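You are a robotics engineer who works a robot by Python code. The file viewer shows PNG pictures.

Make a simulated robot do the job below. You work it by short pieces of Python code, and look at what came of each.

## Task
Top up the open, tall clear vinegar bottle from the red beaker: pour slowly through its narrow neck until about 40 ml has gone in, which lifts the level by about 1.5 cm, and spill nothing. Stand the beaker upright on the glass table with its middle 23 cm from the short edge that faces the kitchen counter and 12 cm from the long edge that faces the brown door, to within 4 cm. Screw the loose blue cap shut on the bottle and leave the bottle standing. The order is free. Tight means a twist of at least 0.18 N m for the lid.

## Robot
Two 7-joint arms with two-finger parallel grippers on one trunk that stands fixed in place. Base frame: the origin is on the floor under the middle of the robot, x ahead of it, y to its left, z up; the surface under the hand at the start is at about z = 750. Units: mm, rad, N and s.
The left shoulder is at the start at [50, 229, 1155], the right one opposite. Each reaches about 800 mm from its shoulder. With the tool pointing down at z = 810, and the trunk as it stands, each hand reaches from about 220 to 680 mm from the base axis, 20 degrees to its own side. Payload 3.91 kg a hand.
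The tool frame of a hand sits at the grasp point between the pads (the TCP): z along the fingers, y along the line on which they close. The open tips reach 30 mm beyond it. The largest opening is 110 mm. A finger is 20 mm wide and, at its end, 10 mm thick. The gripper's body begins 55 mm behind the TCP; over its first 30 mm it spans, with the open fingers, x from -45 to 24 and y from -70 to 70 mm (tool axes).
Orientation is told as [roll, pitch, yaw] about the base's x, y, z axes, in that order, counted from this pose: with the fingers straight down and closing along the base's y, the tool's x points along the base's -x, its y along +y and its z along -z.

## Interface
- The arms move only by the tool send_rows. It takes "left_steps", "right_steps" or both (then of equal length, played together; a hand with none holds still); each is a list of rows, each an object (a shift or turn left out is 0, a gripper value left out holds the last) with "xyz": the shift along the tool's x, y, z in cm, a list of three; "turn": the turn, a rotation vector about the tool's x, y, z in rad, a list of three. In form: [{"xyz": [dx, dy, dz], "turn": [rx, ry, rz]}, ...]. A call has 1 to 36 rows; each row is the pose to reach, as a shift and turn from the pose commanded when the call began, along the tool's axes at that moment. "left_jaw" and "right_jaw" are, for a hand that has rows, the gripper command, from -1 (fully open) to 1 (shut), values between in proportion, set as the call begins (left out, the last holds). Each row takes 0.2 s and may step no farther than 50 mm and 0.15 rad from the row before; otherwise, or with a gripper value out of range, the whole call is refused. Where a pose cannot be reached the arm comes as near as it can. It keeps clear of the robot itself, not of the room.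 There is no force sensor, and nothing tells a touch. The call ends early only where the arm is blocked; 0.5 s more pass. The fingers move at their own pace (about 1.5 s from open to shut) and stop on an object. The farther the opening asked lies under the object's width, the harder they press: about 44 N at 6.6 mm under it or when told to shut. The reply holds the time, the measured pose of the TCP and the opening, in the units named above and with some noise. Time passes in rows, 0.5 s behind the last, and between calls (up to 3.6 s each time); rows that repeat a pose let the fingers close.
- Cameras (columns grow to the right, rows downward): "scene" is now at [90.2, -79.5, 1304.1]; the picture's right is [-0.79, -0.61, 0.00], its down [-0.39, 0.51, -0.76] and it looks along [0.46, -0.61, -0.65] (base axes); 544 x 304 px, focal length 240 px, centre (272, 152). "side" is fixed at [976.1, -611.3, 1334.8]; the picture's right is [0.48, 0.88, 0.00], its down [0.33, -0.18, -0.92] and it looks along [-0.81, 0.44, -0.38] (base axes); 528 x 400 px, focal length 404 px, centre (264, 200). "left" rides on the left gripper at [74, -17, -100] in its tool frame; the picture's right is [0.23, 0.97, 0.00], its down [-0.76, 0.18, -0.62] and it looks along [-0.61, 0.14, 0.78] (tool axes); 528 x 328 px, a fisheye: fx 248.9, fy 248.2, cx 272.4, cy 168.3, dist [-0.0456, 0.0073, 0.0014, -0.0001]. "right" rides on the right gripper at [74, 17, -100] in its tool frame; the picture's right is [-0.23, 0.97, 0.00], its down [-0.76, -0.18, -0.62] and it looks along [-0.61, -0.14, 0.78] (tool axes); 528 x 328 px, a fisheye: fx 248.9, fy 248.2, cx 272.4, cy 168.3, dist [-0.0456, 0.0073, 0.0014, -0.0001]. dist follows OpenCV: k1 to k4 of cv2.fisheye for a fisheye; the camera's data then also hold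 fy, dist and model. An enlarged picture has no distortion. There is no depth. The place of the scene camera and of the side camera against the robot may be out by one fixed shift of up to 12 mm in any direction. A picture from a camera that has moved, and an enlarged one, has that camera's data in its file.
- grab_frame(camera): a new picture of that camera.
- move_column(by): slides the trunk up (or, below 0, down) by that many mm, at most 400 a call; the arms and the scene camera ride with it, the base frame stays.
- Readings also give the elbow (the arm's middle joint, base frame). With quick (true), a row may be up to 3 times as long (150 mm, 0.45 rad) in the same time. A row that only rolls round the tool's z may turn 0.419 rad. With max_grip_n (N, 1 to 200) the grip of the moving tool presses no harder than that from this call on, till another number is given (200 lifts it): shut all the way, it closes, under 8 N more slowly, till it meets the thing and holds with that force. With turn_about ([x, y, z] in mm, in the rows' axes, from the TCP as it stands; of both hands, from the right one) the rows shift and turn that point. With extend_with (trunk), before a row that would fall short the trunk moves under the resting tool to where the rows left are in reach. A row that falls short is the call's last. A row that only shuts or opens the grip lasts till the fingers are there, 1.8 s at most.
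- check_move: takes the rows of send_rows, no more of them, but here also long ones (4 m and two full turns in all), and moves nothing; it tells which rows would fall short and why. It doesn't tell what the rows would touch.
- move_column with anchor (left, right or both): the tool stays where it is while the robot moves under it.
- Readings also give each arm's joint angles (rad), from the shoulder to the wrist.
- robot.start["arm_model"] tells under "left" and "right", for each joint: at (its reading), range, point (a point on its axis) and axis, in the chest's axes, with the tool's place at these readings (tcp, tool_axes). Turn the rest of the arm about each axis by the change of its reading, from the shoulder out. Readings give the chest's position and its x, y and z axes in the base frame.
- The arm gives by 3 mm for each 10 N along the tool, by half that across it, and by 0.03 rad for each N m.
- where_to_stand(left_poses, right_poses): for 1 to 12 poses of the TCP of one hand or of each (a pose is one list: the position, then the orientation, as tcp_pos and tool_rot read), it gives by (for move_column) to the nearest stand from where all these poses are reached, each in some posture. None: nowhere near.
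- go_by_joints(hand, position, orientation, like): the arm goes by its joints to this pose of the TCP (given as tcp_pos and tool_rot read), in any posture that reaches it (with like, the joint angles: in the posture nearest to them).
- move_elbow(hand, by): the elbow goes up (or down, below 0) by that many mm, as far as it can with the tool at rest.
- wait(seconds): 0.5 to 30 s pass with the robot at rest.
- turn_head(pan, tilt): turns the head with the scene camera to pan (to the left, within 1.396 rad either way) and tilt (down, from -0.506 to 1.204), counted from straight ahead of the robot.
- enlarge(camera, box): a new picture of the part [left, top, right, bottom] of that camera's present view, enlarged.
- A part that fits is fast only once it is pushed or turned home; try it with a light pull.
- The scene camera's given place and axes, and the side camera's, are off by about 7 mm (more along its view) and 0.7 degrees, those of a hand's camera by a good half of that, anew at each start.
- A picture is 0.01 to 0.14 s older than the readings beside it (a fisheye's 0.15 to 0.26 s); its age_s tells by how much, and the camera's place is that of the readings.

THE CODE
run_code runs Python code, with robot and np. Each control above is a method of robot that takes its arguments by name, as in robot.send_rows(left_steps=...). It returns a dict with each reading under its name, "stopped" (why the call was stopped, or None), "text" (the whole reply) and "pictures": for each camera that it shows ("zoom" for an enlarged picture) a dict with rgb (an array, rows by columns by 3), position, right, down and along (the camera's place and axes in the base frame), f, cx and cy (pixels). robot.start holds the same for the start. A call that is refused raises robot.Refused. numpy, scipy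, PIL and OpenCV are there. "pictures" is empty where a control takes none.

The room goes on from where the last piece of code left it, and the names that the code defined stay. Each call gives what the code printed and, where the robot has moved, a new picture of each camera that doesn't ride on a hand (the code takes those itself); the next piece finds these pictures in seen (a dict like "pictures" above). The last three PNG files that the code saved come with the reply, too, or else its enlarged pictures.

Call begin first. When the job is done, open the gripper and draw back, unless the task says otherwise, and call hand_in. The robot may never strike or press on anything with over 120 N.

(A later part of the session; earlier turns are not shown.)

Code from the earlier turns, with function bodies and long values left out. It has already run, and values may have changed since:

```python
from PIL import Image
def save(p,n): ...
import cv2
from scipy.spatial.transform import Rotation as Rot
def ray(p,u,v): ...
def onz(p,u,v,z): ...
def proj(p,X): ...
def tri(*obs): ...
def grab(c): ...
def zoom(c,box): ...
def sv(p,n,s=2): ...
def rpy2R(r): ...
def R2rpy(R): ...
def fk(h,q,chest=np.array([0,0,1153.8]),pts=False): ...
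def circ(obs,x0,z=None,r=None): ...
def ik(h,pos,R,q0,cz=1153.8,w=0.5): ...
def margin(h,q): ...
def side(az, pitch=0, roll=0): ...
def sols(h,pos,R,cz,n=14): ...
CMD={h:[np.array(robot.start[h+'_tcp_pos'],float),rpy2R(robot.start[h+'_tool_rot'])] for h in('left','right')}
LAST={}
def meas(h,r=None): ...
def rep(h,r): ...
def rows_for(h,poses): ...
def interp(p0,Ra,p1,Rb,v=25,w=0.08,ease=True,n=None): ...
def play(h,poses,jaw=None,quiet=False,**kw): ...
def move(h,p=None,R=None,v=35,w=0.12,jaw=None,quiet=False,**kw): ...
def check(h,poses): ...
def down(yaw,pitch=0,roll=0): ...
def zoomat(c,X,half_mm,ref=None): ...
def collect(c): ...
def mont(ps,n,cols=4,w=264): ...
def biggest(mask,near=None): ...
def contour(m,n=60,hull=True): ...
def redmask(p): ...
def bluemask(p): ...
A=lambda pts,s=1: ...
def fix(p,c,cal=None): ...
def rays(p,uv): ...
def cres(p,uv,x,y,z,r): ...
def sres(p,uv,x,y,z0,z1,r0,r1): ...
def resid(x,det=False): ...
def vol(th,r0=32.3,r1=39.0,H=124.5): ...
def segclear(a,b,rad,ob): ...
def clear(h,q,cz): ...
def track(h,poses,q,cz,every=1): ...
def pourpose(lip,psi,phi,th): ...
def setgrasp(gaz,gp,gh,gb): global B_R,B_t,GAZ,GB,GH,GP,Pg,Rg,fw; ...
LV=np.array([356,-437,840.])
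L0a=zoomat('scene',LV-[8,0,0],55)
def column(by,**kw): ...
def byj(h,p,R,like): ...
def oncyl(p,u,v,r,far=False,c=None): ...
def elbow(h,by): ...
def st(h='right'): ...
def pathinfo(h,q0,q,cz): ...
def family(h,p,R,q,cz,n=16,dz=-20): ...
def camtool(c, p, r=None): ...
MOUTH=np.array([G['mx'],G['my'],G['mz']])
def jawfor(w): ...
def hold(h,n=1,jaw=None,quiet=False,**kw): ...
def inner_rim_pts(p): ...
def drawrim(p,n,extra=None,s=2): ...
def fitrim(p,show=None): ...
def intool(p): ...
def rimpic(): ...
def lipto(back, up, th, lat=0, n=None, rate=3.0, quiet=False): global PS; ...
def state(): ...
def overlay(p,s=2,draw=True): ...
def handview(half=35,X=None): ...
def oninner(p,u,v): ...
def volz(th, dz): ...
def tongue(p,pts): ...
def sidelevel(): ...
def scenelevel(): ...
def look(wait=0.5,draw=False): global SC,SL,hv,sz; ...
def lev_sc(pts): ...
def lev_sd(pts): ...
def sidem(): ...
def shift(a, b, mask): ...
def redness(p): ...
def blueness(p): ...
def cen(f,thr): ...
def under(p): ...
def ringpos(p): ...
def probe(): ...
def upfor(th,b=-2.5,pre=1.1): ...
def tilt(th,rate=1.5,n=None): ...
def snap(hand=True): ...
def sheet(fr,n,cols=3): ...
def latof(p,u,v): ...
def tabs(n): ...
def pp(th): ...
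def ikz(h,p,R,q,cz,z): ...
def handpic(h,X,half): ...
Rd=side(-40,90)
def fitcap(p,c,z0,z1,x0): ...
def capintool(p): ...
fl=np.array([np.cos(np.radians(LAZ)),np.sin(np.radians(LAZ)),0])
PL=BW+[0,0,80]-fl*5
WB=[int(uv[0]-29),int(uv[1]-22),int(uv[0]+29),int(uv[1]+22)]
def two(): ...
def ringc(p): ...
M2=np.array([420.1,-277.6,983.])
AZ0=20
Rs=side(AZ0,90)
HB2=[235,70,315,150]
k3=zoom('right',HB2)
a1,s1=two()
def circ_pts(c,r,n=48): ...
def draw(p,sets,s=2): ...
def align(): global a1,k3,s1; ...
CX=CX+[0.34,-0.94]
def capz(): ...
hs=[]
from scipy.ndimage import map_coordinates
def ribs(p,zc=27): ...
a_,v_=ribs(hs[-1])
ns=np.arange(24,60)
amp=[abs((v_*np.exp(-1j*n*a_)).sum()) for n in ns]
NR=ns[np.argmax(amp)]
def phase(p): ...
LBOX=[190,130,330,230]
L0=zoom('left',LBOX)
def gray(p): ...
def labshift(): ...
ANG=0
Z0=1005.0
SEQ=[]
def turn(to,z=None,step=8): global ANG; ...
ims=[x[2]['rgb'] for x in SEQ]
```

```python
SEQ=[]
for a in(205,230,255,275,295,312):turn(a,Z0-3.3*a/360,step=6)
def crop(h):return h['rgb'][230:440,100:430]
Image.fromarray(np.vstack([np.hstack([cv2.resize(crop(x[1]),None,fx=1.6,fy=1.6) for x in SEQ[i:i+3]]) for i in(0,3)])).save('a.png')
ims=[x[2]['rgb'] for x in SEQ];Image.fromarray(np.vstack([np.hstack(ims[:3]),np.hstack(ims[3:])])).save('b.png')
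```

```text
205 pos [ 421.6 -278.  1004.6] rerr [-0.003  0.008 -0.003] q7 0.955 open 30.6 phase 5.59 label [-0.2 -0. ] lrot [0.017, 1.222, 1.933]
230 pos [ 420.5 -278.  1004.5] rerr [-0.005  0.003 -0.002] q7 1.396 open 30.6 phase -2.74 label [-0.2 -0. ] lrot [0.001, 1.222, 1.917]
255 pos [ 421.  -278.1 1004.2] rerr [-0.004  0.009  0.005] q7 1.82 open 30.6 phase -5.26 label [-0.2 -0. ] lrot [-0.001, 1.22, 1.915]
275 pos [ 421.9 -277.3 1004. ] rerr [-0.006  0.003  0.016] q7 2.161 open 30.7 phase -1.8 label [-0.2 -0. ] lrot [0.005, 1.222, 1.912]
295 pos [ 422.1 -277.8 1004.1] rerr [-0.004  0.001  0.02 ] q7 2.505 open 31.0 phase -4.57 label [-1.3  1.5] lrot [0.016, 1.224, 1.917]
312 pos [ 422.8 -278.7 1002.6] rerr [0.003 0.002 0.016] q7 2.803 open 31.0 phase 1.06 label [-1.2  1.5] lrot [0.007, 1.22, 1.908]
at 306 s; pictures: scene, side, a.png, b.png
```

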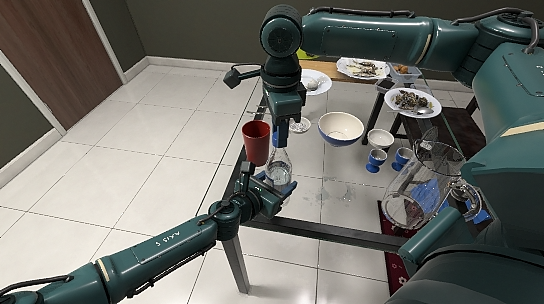

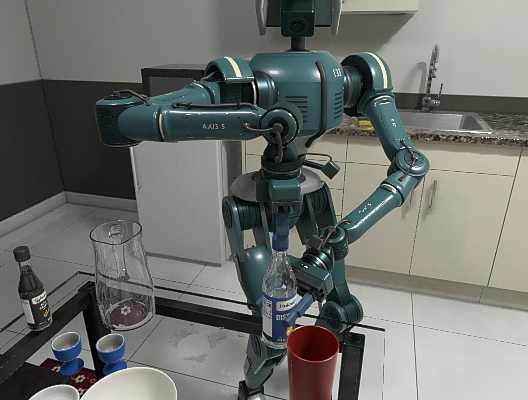

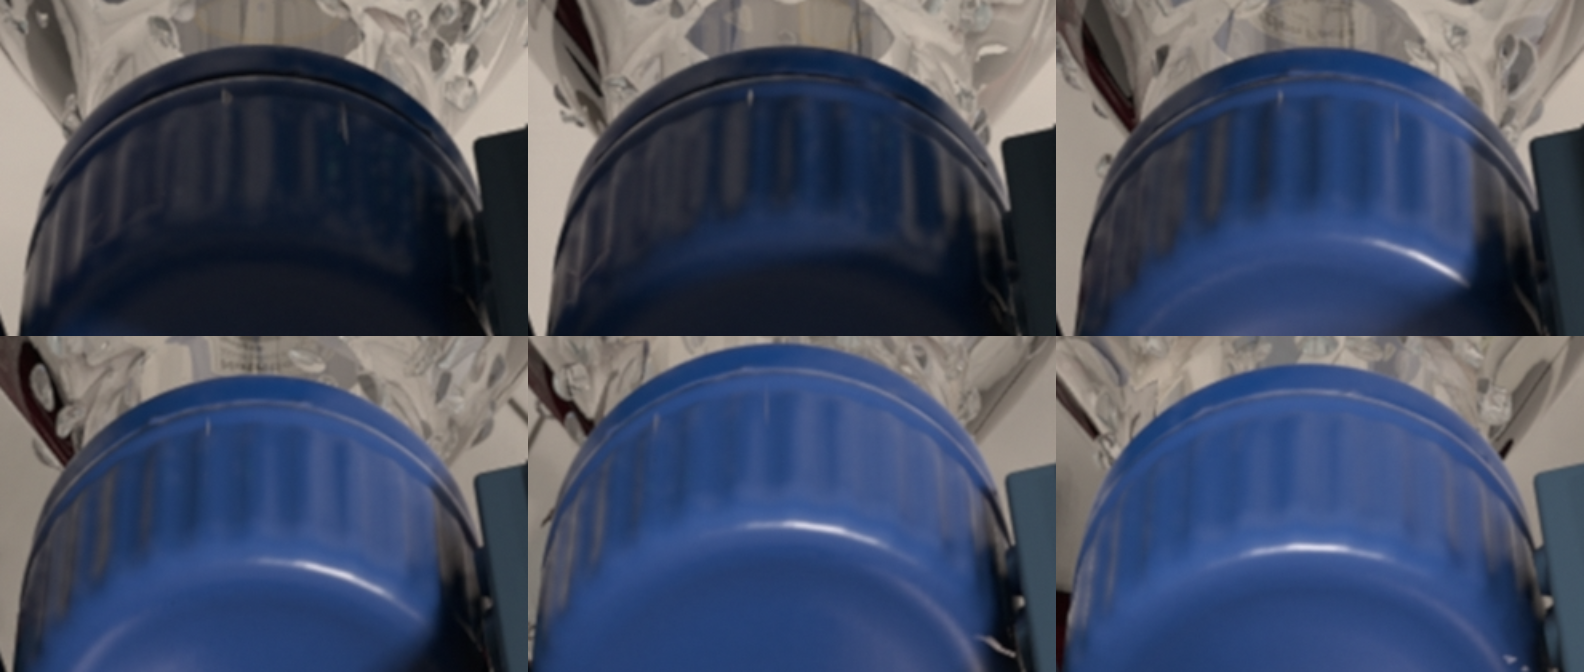

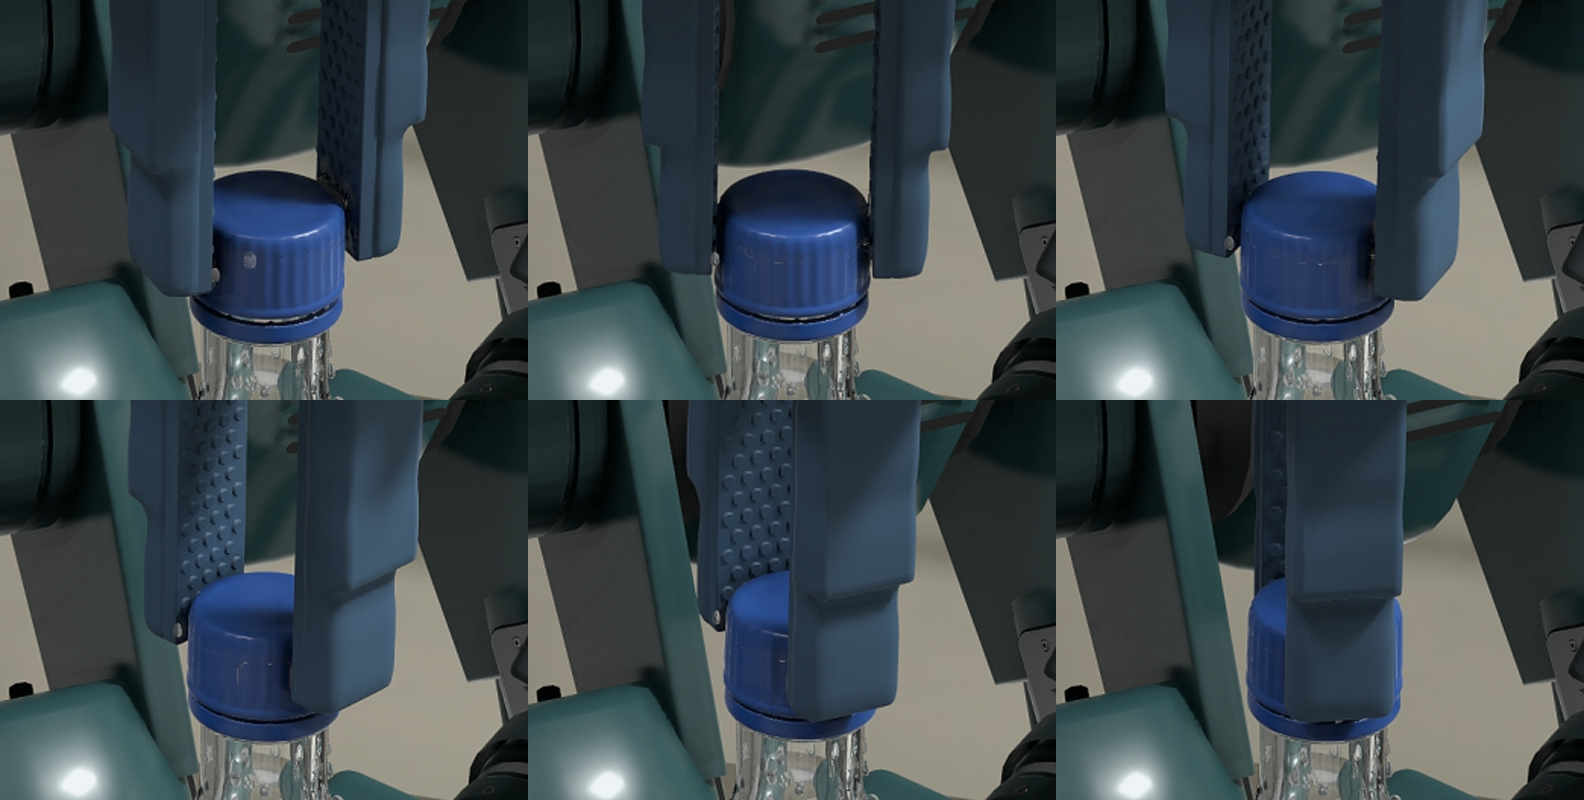

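```python
hold('right',4,jaw=jawfor(46))
move('right',[CX[0]-1.5,CX[1],1030],v=8,quiet=True)
ps=[(np.array([CX[0]-1.5,CX[1],1030+30*min(1,i/8)]),side(AZ0-(ANG+(60-ANG)*i/18),90)) for i in range(1,19)]
play('right',ps);ANG=60
LAST['r']=robot.wait(seconds=0.5)
a1,s1=two();sv(a1,'a.png');sv(s1,'b.png')
hp=handpic('right',M2,28);sv(hp,'c.png',1.3)
```

```text
right t 306.9 pos [ 422.8 -278.5 1002.6] err [-0.5 -1.   0.5] rerr [ 0.002  0.002 -0.002] open 45.9 q [1.534, 1.084, -1.497, 1.95, 1.573, -1.614, 2.822] elb [215.5, -492.2, 1180.1] cz 1184.7  
Traceback (most recent call last):
  File "code76", line 4, in <module>
    play('right',ps);ANG=60
    ~~~~^^^^^^^^^^^^
  File "code7", line 26, in play
    r=robot.send_rows(**a);LAST['r']=r
Refused: row 1 steps farther than a row can; nothing moved
at 309 s; pictures: scene, side
```

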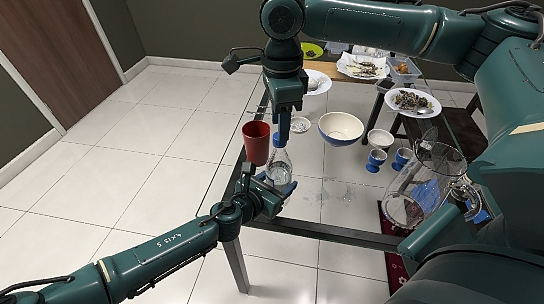

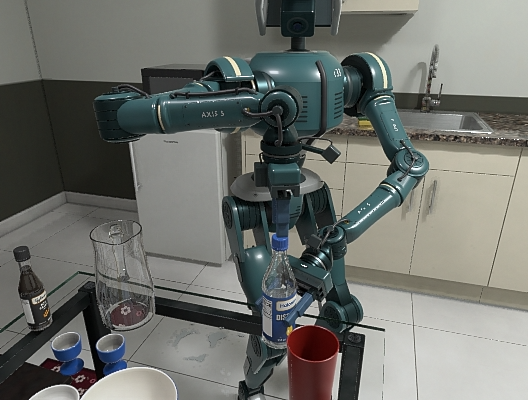

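```python
move('right',[CX[0]-1.5,CX[1],1060],v=15,quiet=True)
for a in(186,60):move('right',None,side(AZ0-a,90),w=0.14)
ANG=60
LAST['r']=robot.wait(seconds=0.5)
a1,s1=two();sv(a1,'a.png');sv(s1,'b.png')
hp=handpic('right',M2,28);sv(hp,'c.png',1.3)
```

```text
right t 314.7 pos [ 420.8 -276.5 1061.9] err [-1.   1.   1.9] rerr [-0.     0.001  0.005] open 45.9 q [1.576, 1.065, -1.37, 1.932, 1.648, -1.763, 0.628] elb [219.3, -490.2, 1193.8] cz 1187.3  
right t 319.8 pos [ 422.1 -278.6 1061.3] err [ 0.3 -1.1  1.3] rerr [-0.002  0.001  0.002] open 45.9 q [1.532, 1.063, -1.328, 1.934, 1.628, -1.775, -1.573] elb [216.6, -492.0, 1191.6] cz 1191.5
at 320 s; pictures: scene, side, a.png, b.png, c.png
```

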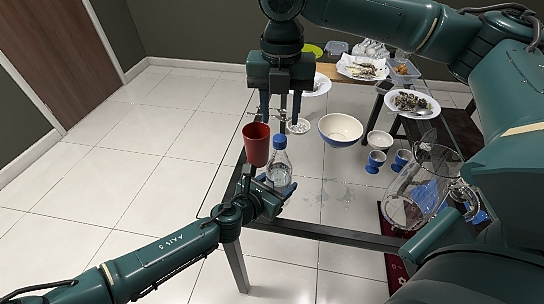

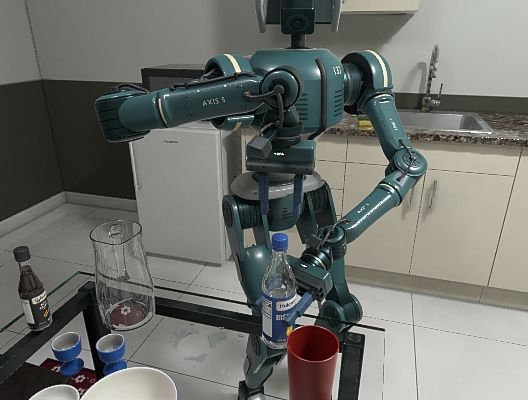

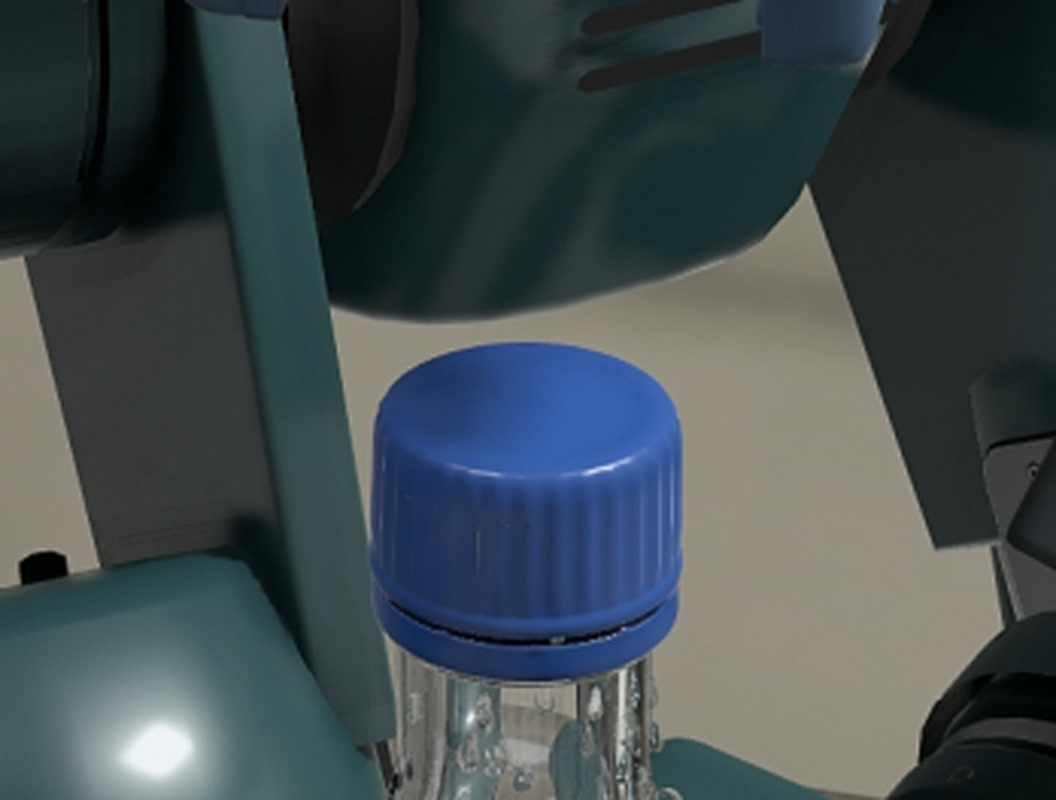

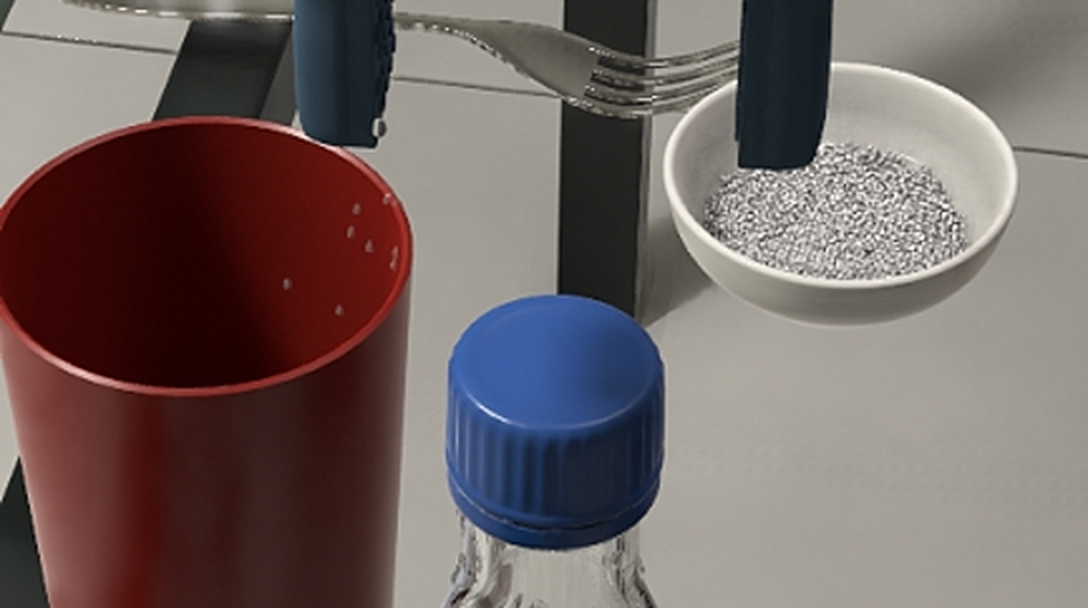

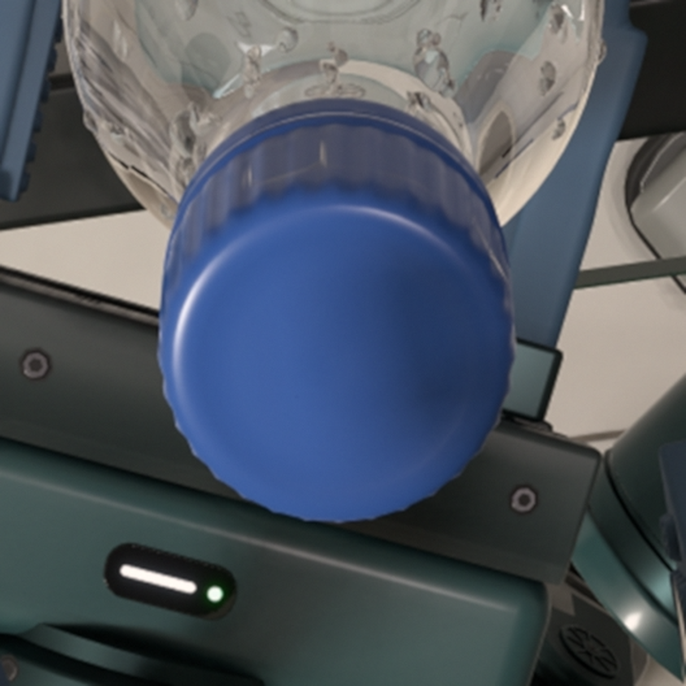

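```python
hold('left',4,jaw=jawfor(76),quiet=True);hold('left',4,jaw=-1,quiet=True)
move('left',PL-fl*45+[0,0,10],v=12,quiet=True);move('left',PL-fl*100+[0,0,40],v=25,quiet=True);move('left',PL-fl*200+[0,0,150],v=30)
LAST['r']=robot.wait(seconds=0.5)
hp=handpic('right',M2,28)
a1,s1=two()
c=contour(biggest(a1['rgb'][...,2].astype(float)>1.45*a1['rgb'][...,0]+25,np.array([264,250])),40)
print('side',fitcap(a1,c,963.8,986.5,[420,-277,15.5]))
c=contour(biggest(bluemask(hp)&(blueness(hp)>0.04),np.array([264,250])),40);print('hand',fitcap(hp,c,963.8,986.5,[420,-277,15.5]))
im=hp['rgb'].copy()
for u,v in c:cv2.circle(im,(int(u),int(v)),2,(0,255,0),-1)
sv(im,'a.png',1.3)
```

```text
left t 327.5 pos [351.2 -86.  982.8] err [-0.1 -1.1  0.5] rerr [ 0.004 -0.    -0.   ] open 110.1 q [1.393, 0.524, -1.936, 2.189, -0.157, -0.51, -1.651] elb [321.1, 367.2, 1134.5] cz 1191.6  
side (array([ 420.75, -278.24,   14.92]), np.float64(0.32))
hand (array([ 420.91, -278.38,   15.17]), np.float64(0.19))
at 328 s; pictures: scene, side, a.png
```

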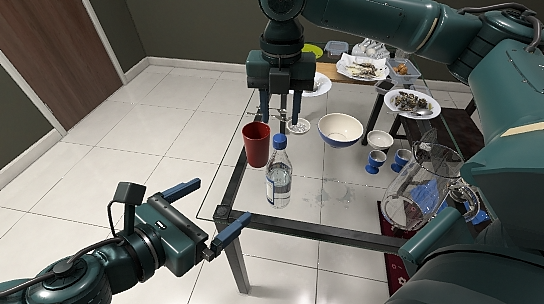

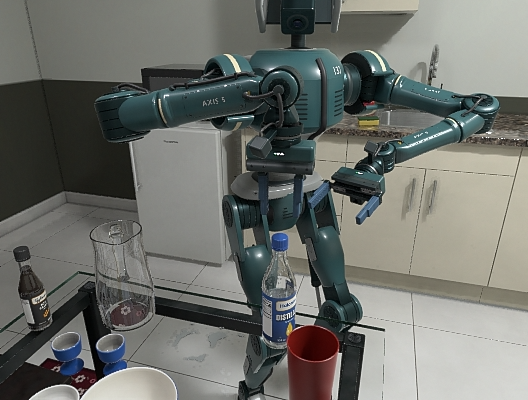

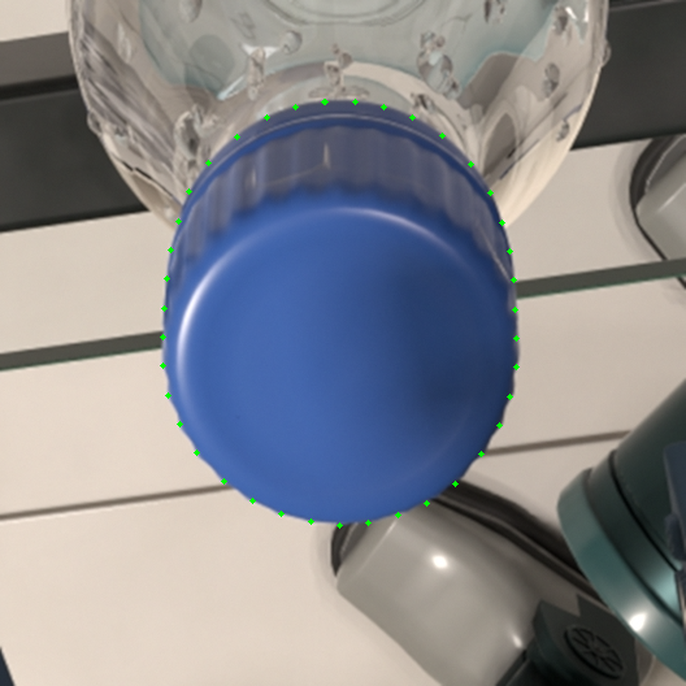

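```python
PG=np.array([421.5,-278.0,1000.5])
move('right',PG,Rd,v=10)
hold('right',3,jaw=jawfor(37),quiet=True)
hold('right',1,jaw=1,max_grip_n=35,quiet=True);hold('right',3)
BB=[240,220,330,360]
u0=zoom('side',BB);n0=zoom('right',HB2)
move('right',PG+[0,0,9],v=2);LAST['r']=robot.wait(seconds=1)
u1=zoom('side',BB);n1=zoom('right',HB2)
sv(np.hstack([u0['rgb'],u1['rgb']]),'a.png',1.5);sv(np.hstack([n0['rgb'],n1['rgb']]),'b.png',1.2)
```

```text
right t 330.0 pos [ 421.2 -280.  1001.9] err [-0.3 -2.   1.4] rerr [-0.     0.003  0.002] open 45.9 q [1.412, 1.08, -1.375, 1.955, 1.524, -1.653, -1.581] elb [212.2, -491.3, 1168.5] cz 1191.6  
right t 332.7 pos [ 421.4 -279.6 1002. ] err [-0.1 -1.6  1.5] rerr [-0.     0.003  0.002] open 30.6 q [1.412, 1.079, -1.375, 1.953, 1.524, -1.653, -1.581] elb [212.2, -491.3, 1168.5] cz 1191.6  
right t 334.6 pos [ 419.3 -279.2 1010.4] err [-2.2 -1.2  0.9] rerr [-0.     0.003  0.002] open 30.6 q [1.426, 1.082, -1.363, 1.958, 1.539, -1.672, -1.58] elb [213.5, -492.6, 1170.5] cz 1191.5
at 336 s; pictures: scene, side, a.png, b.png
```

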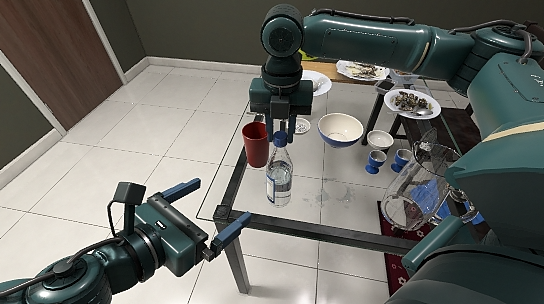

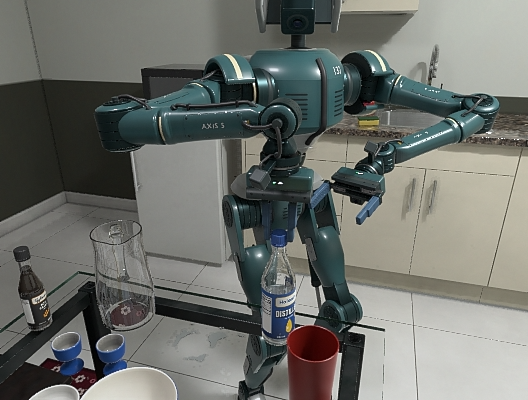

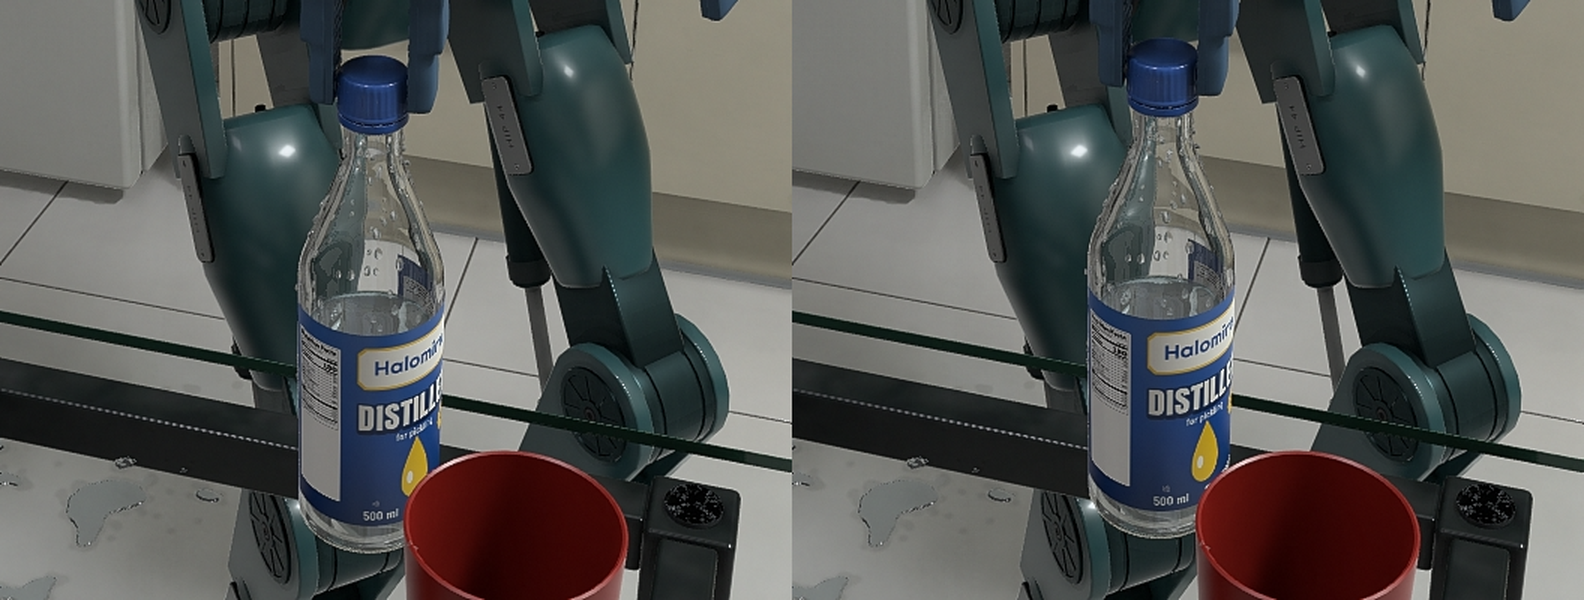

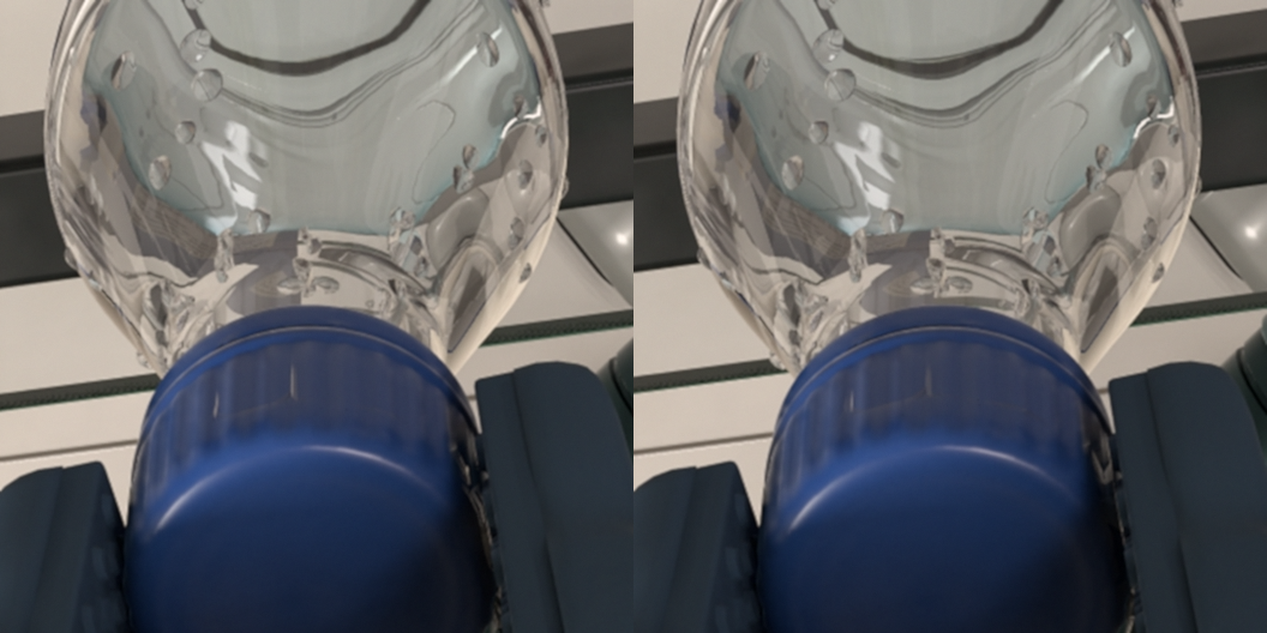

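```python
PH=np.array([MOUTH[0]+0.5,MOUTH[1]+0.5,1000.5])
move('right',PG+[0,0,26],v=5,quiet=True)
move('right',PH+[0,0,26],v=11);print(st())
move('right',PH+[0,0,6],v=5,quiet=True);move('right',PH+[0,0,0],v=1.5)
LAST['r']=robot.wait(seconds=0.5)
sv(zoom('side',[130,220,290,370]),'a.png')
```

```text
right t 342.0 pos [ 357.8 -436.7 1026.7] err [ 0.7 -0.5  0.2] rerr [0.001 0.002 0.002] open 30.6 q [1.375, 1.552, -1.288, 1.967, 1.602, -1.656, -2.032] elb [75.9, -538.4, 1190.3] cz 1191.5  
{'jug': 115, 'handle': 177, 'bottle': 108, 'soy': 241, 'beaker': 242, 'tab': 314}
right t 345.1 pos [ 356.5 -437.  1003.1] err [-0.6 -0.8  2.6] rerr [-0.001  0.001  0.002] open 30.6 q [1.326, 1.559, -1.321, 1.972, 1.569, -1.58, -2.033] elb [75.4, -538.0, 1192.4] cz 1191.6
at 346 s; pictures: scene, side, a.png
```

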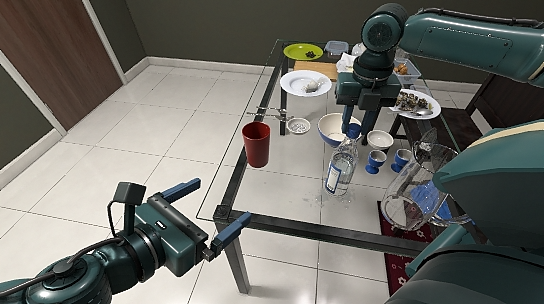

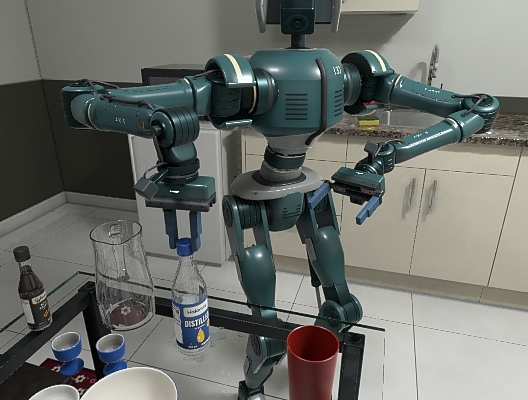

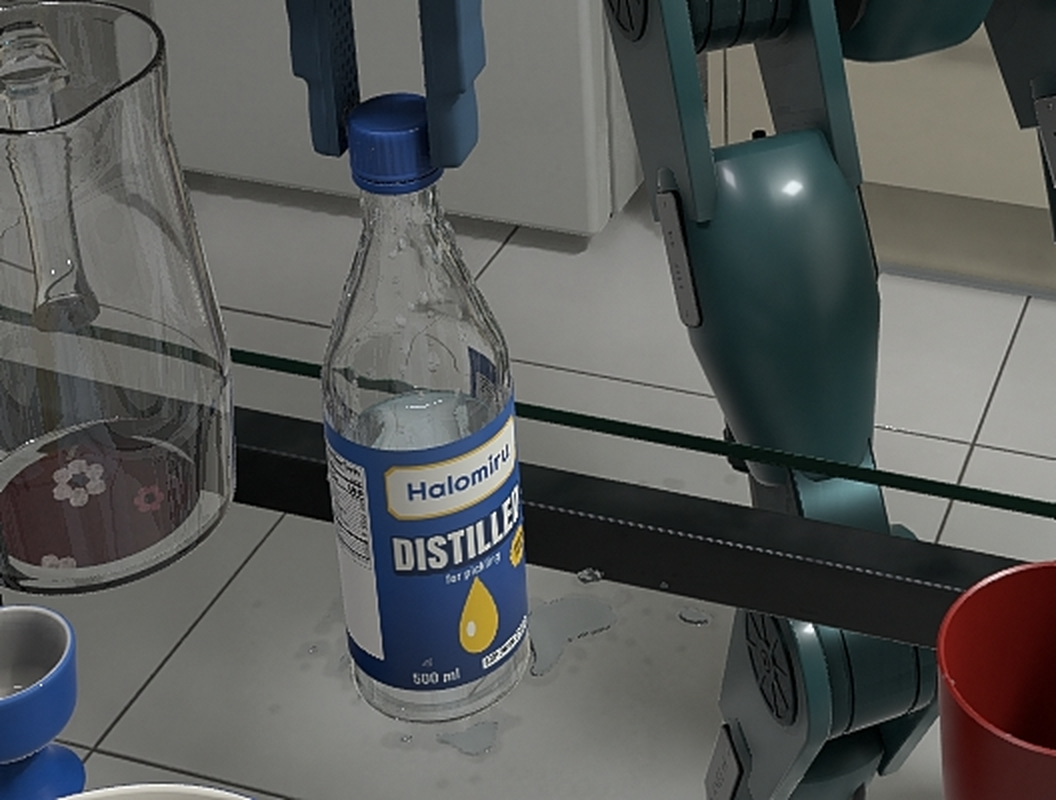

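```python
hold('right',4,jaw=jawfor(40),quiet=True);hold('right',3,jaw=jawfor(60),quiet=True)
move('right',PH+[0,0,60],v=12,quiet=True);move('right',PH+[20,20,130],v=25,jaw=-1)
LAST['r']=robot.wait(seconds=8)
g=fix(grab('scene'),'scene');SF=fix(zoomat('scene',LV-[8,0,-5],55,g),'scene');sv(SF,'a.png')
sv(zoom('side',[130,220,350,400]),'b.png')
bz=fix(zoomat('scene',np.array([535,-230,790.]),190,g),'scene');sv(bz,'c.png')
```

```text
right t 351.5 pos [ 376.1 -418.  1131.8] err [-1.  -1.8  1.3] rerr [ 0.001  0.002 -0.   ] open 109.6 q [1.52, 1.384, -1.1, 1.861, 1.688, -1.981, -1.948] elb [125.9, -530.4, 1198.6] cz 1195.0
at 359 s; pictures: scene, side, a.png, b.png, c.png
```

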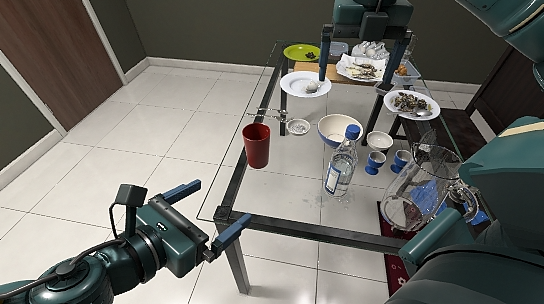

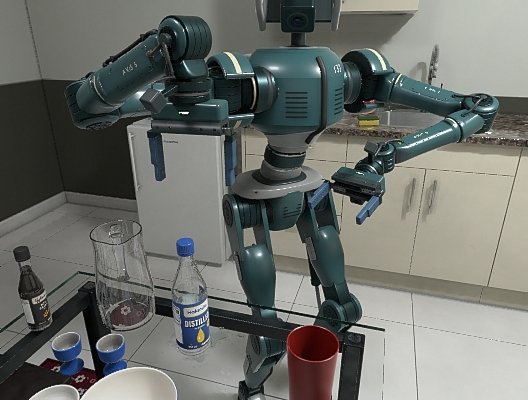

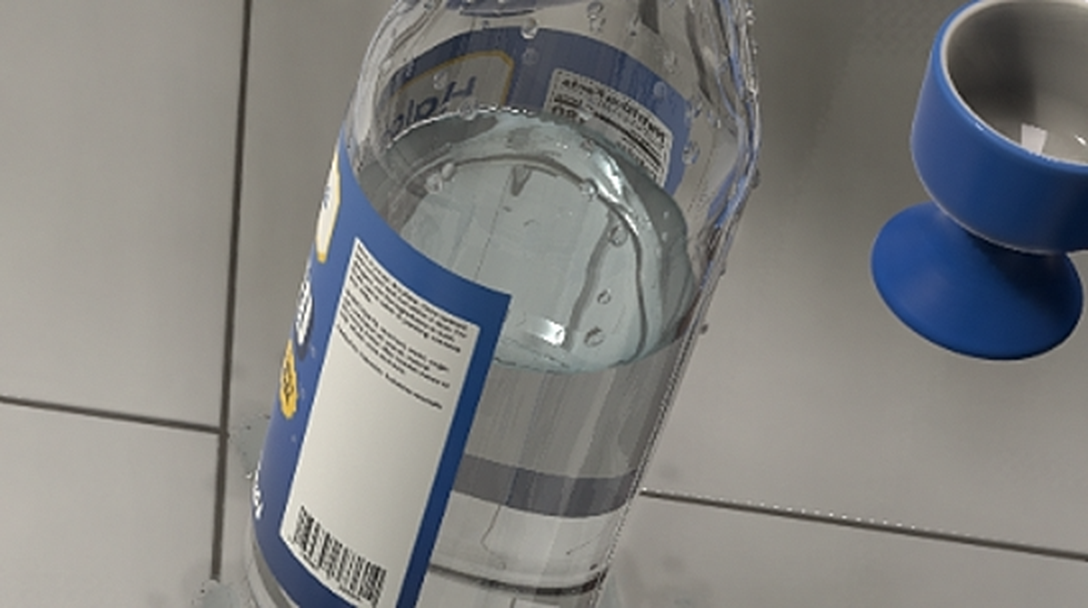

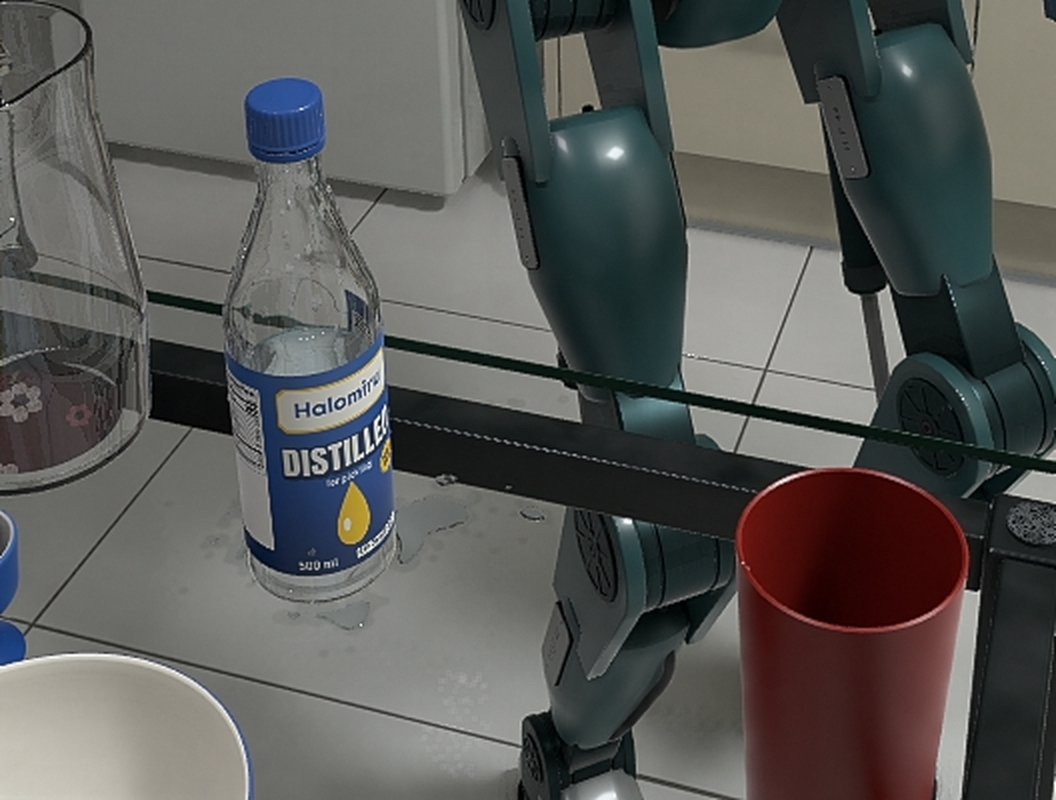

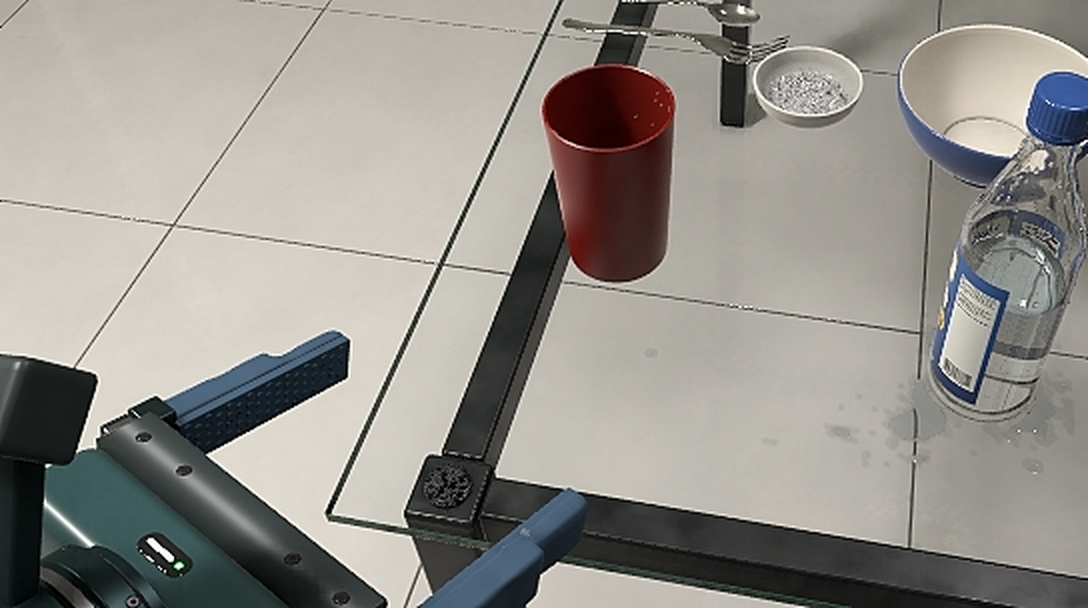

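```python
lv=[oncyl(SF,u/2,v/2,29.1)[2] for u,v in[(550,372),(500,365)]];lt=oncyl(SF,511/2,296/2,32)[2]
P0=fix(L0a,'scene');lv0=[oncyl(P0,u/2,v/2,29.1)[2] for u,v in[(600,440),(560,436)]];lt0=oncyl(P0,586/2,308/2,32)[2]
print('rise',(np.mean(lv)-lt)-(np.mean(lv0)-lt0))
c0=onz(bz,326/2,514/2,752);a=onz(bz,560/2,0,752);b=onz(bz,900/2,593/2,752)
B=circ([(bz,2,[(541,108),(608,65),(676,105),(608,153)])],[580,-310,881,41],z=881.3)[0][:2]
d=lambda p,q:abs((q-p)[0]*(B-p[:2])[1]-(q-p)[1]*(B-p[:2])[0])/np.linalg.norm((q-p)[:2])
print(B,'from short edge',d(c0,b),'from long edge',d(c0,a))
```

```text
rise 14.065414878387287
[ 579.56 -308.66] from short edge 224.80722880143458 from long edge 117.55198140987615
at 359 s; pictures: none, as the robot has not moved
```

Request:
hand_in()

```text
Handed in.
```

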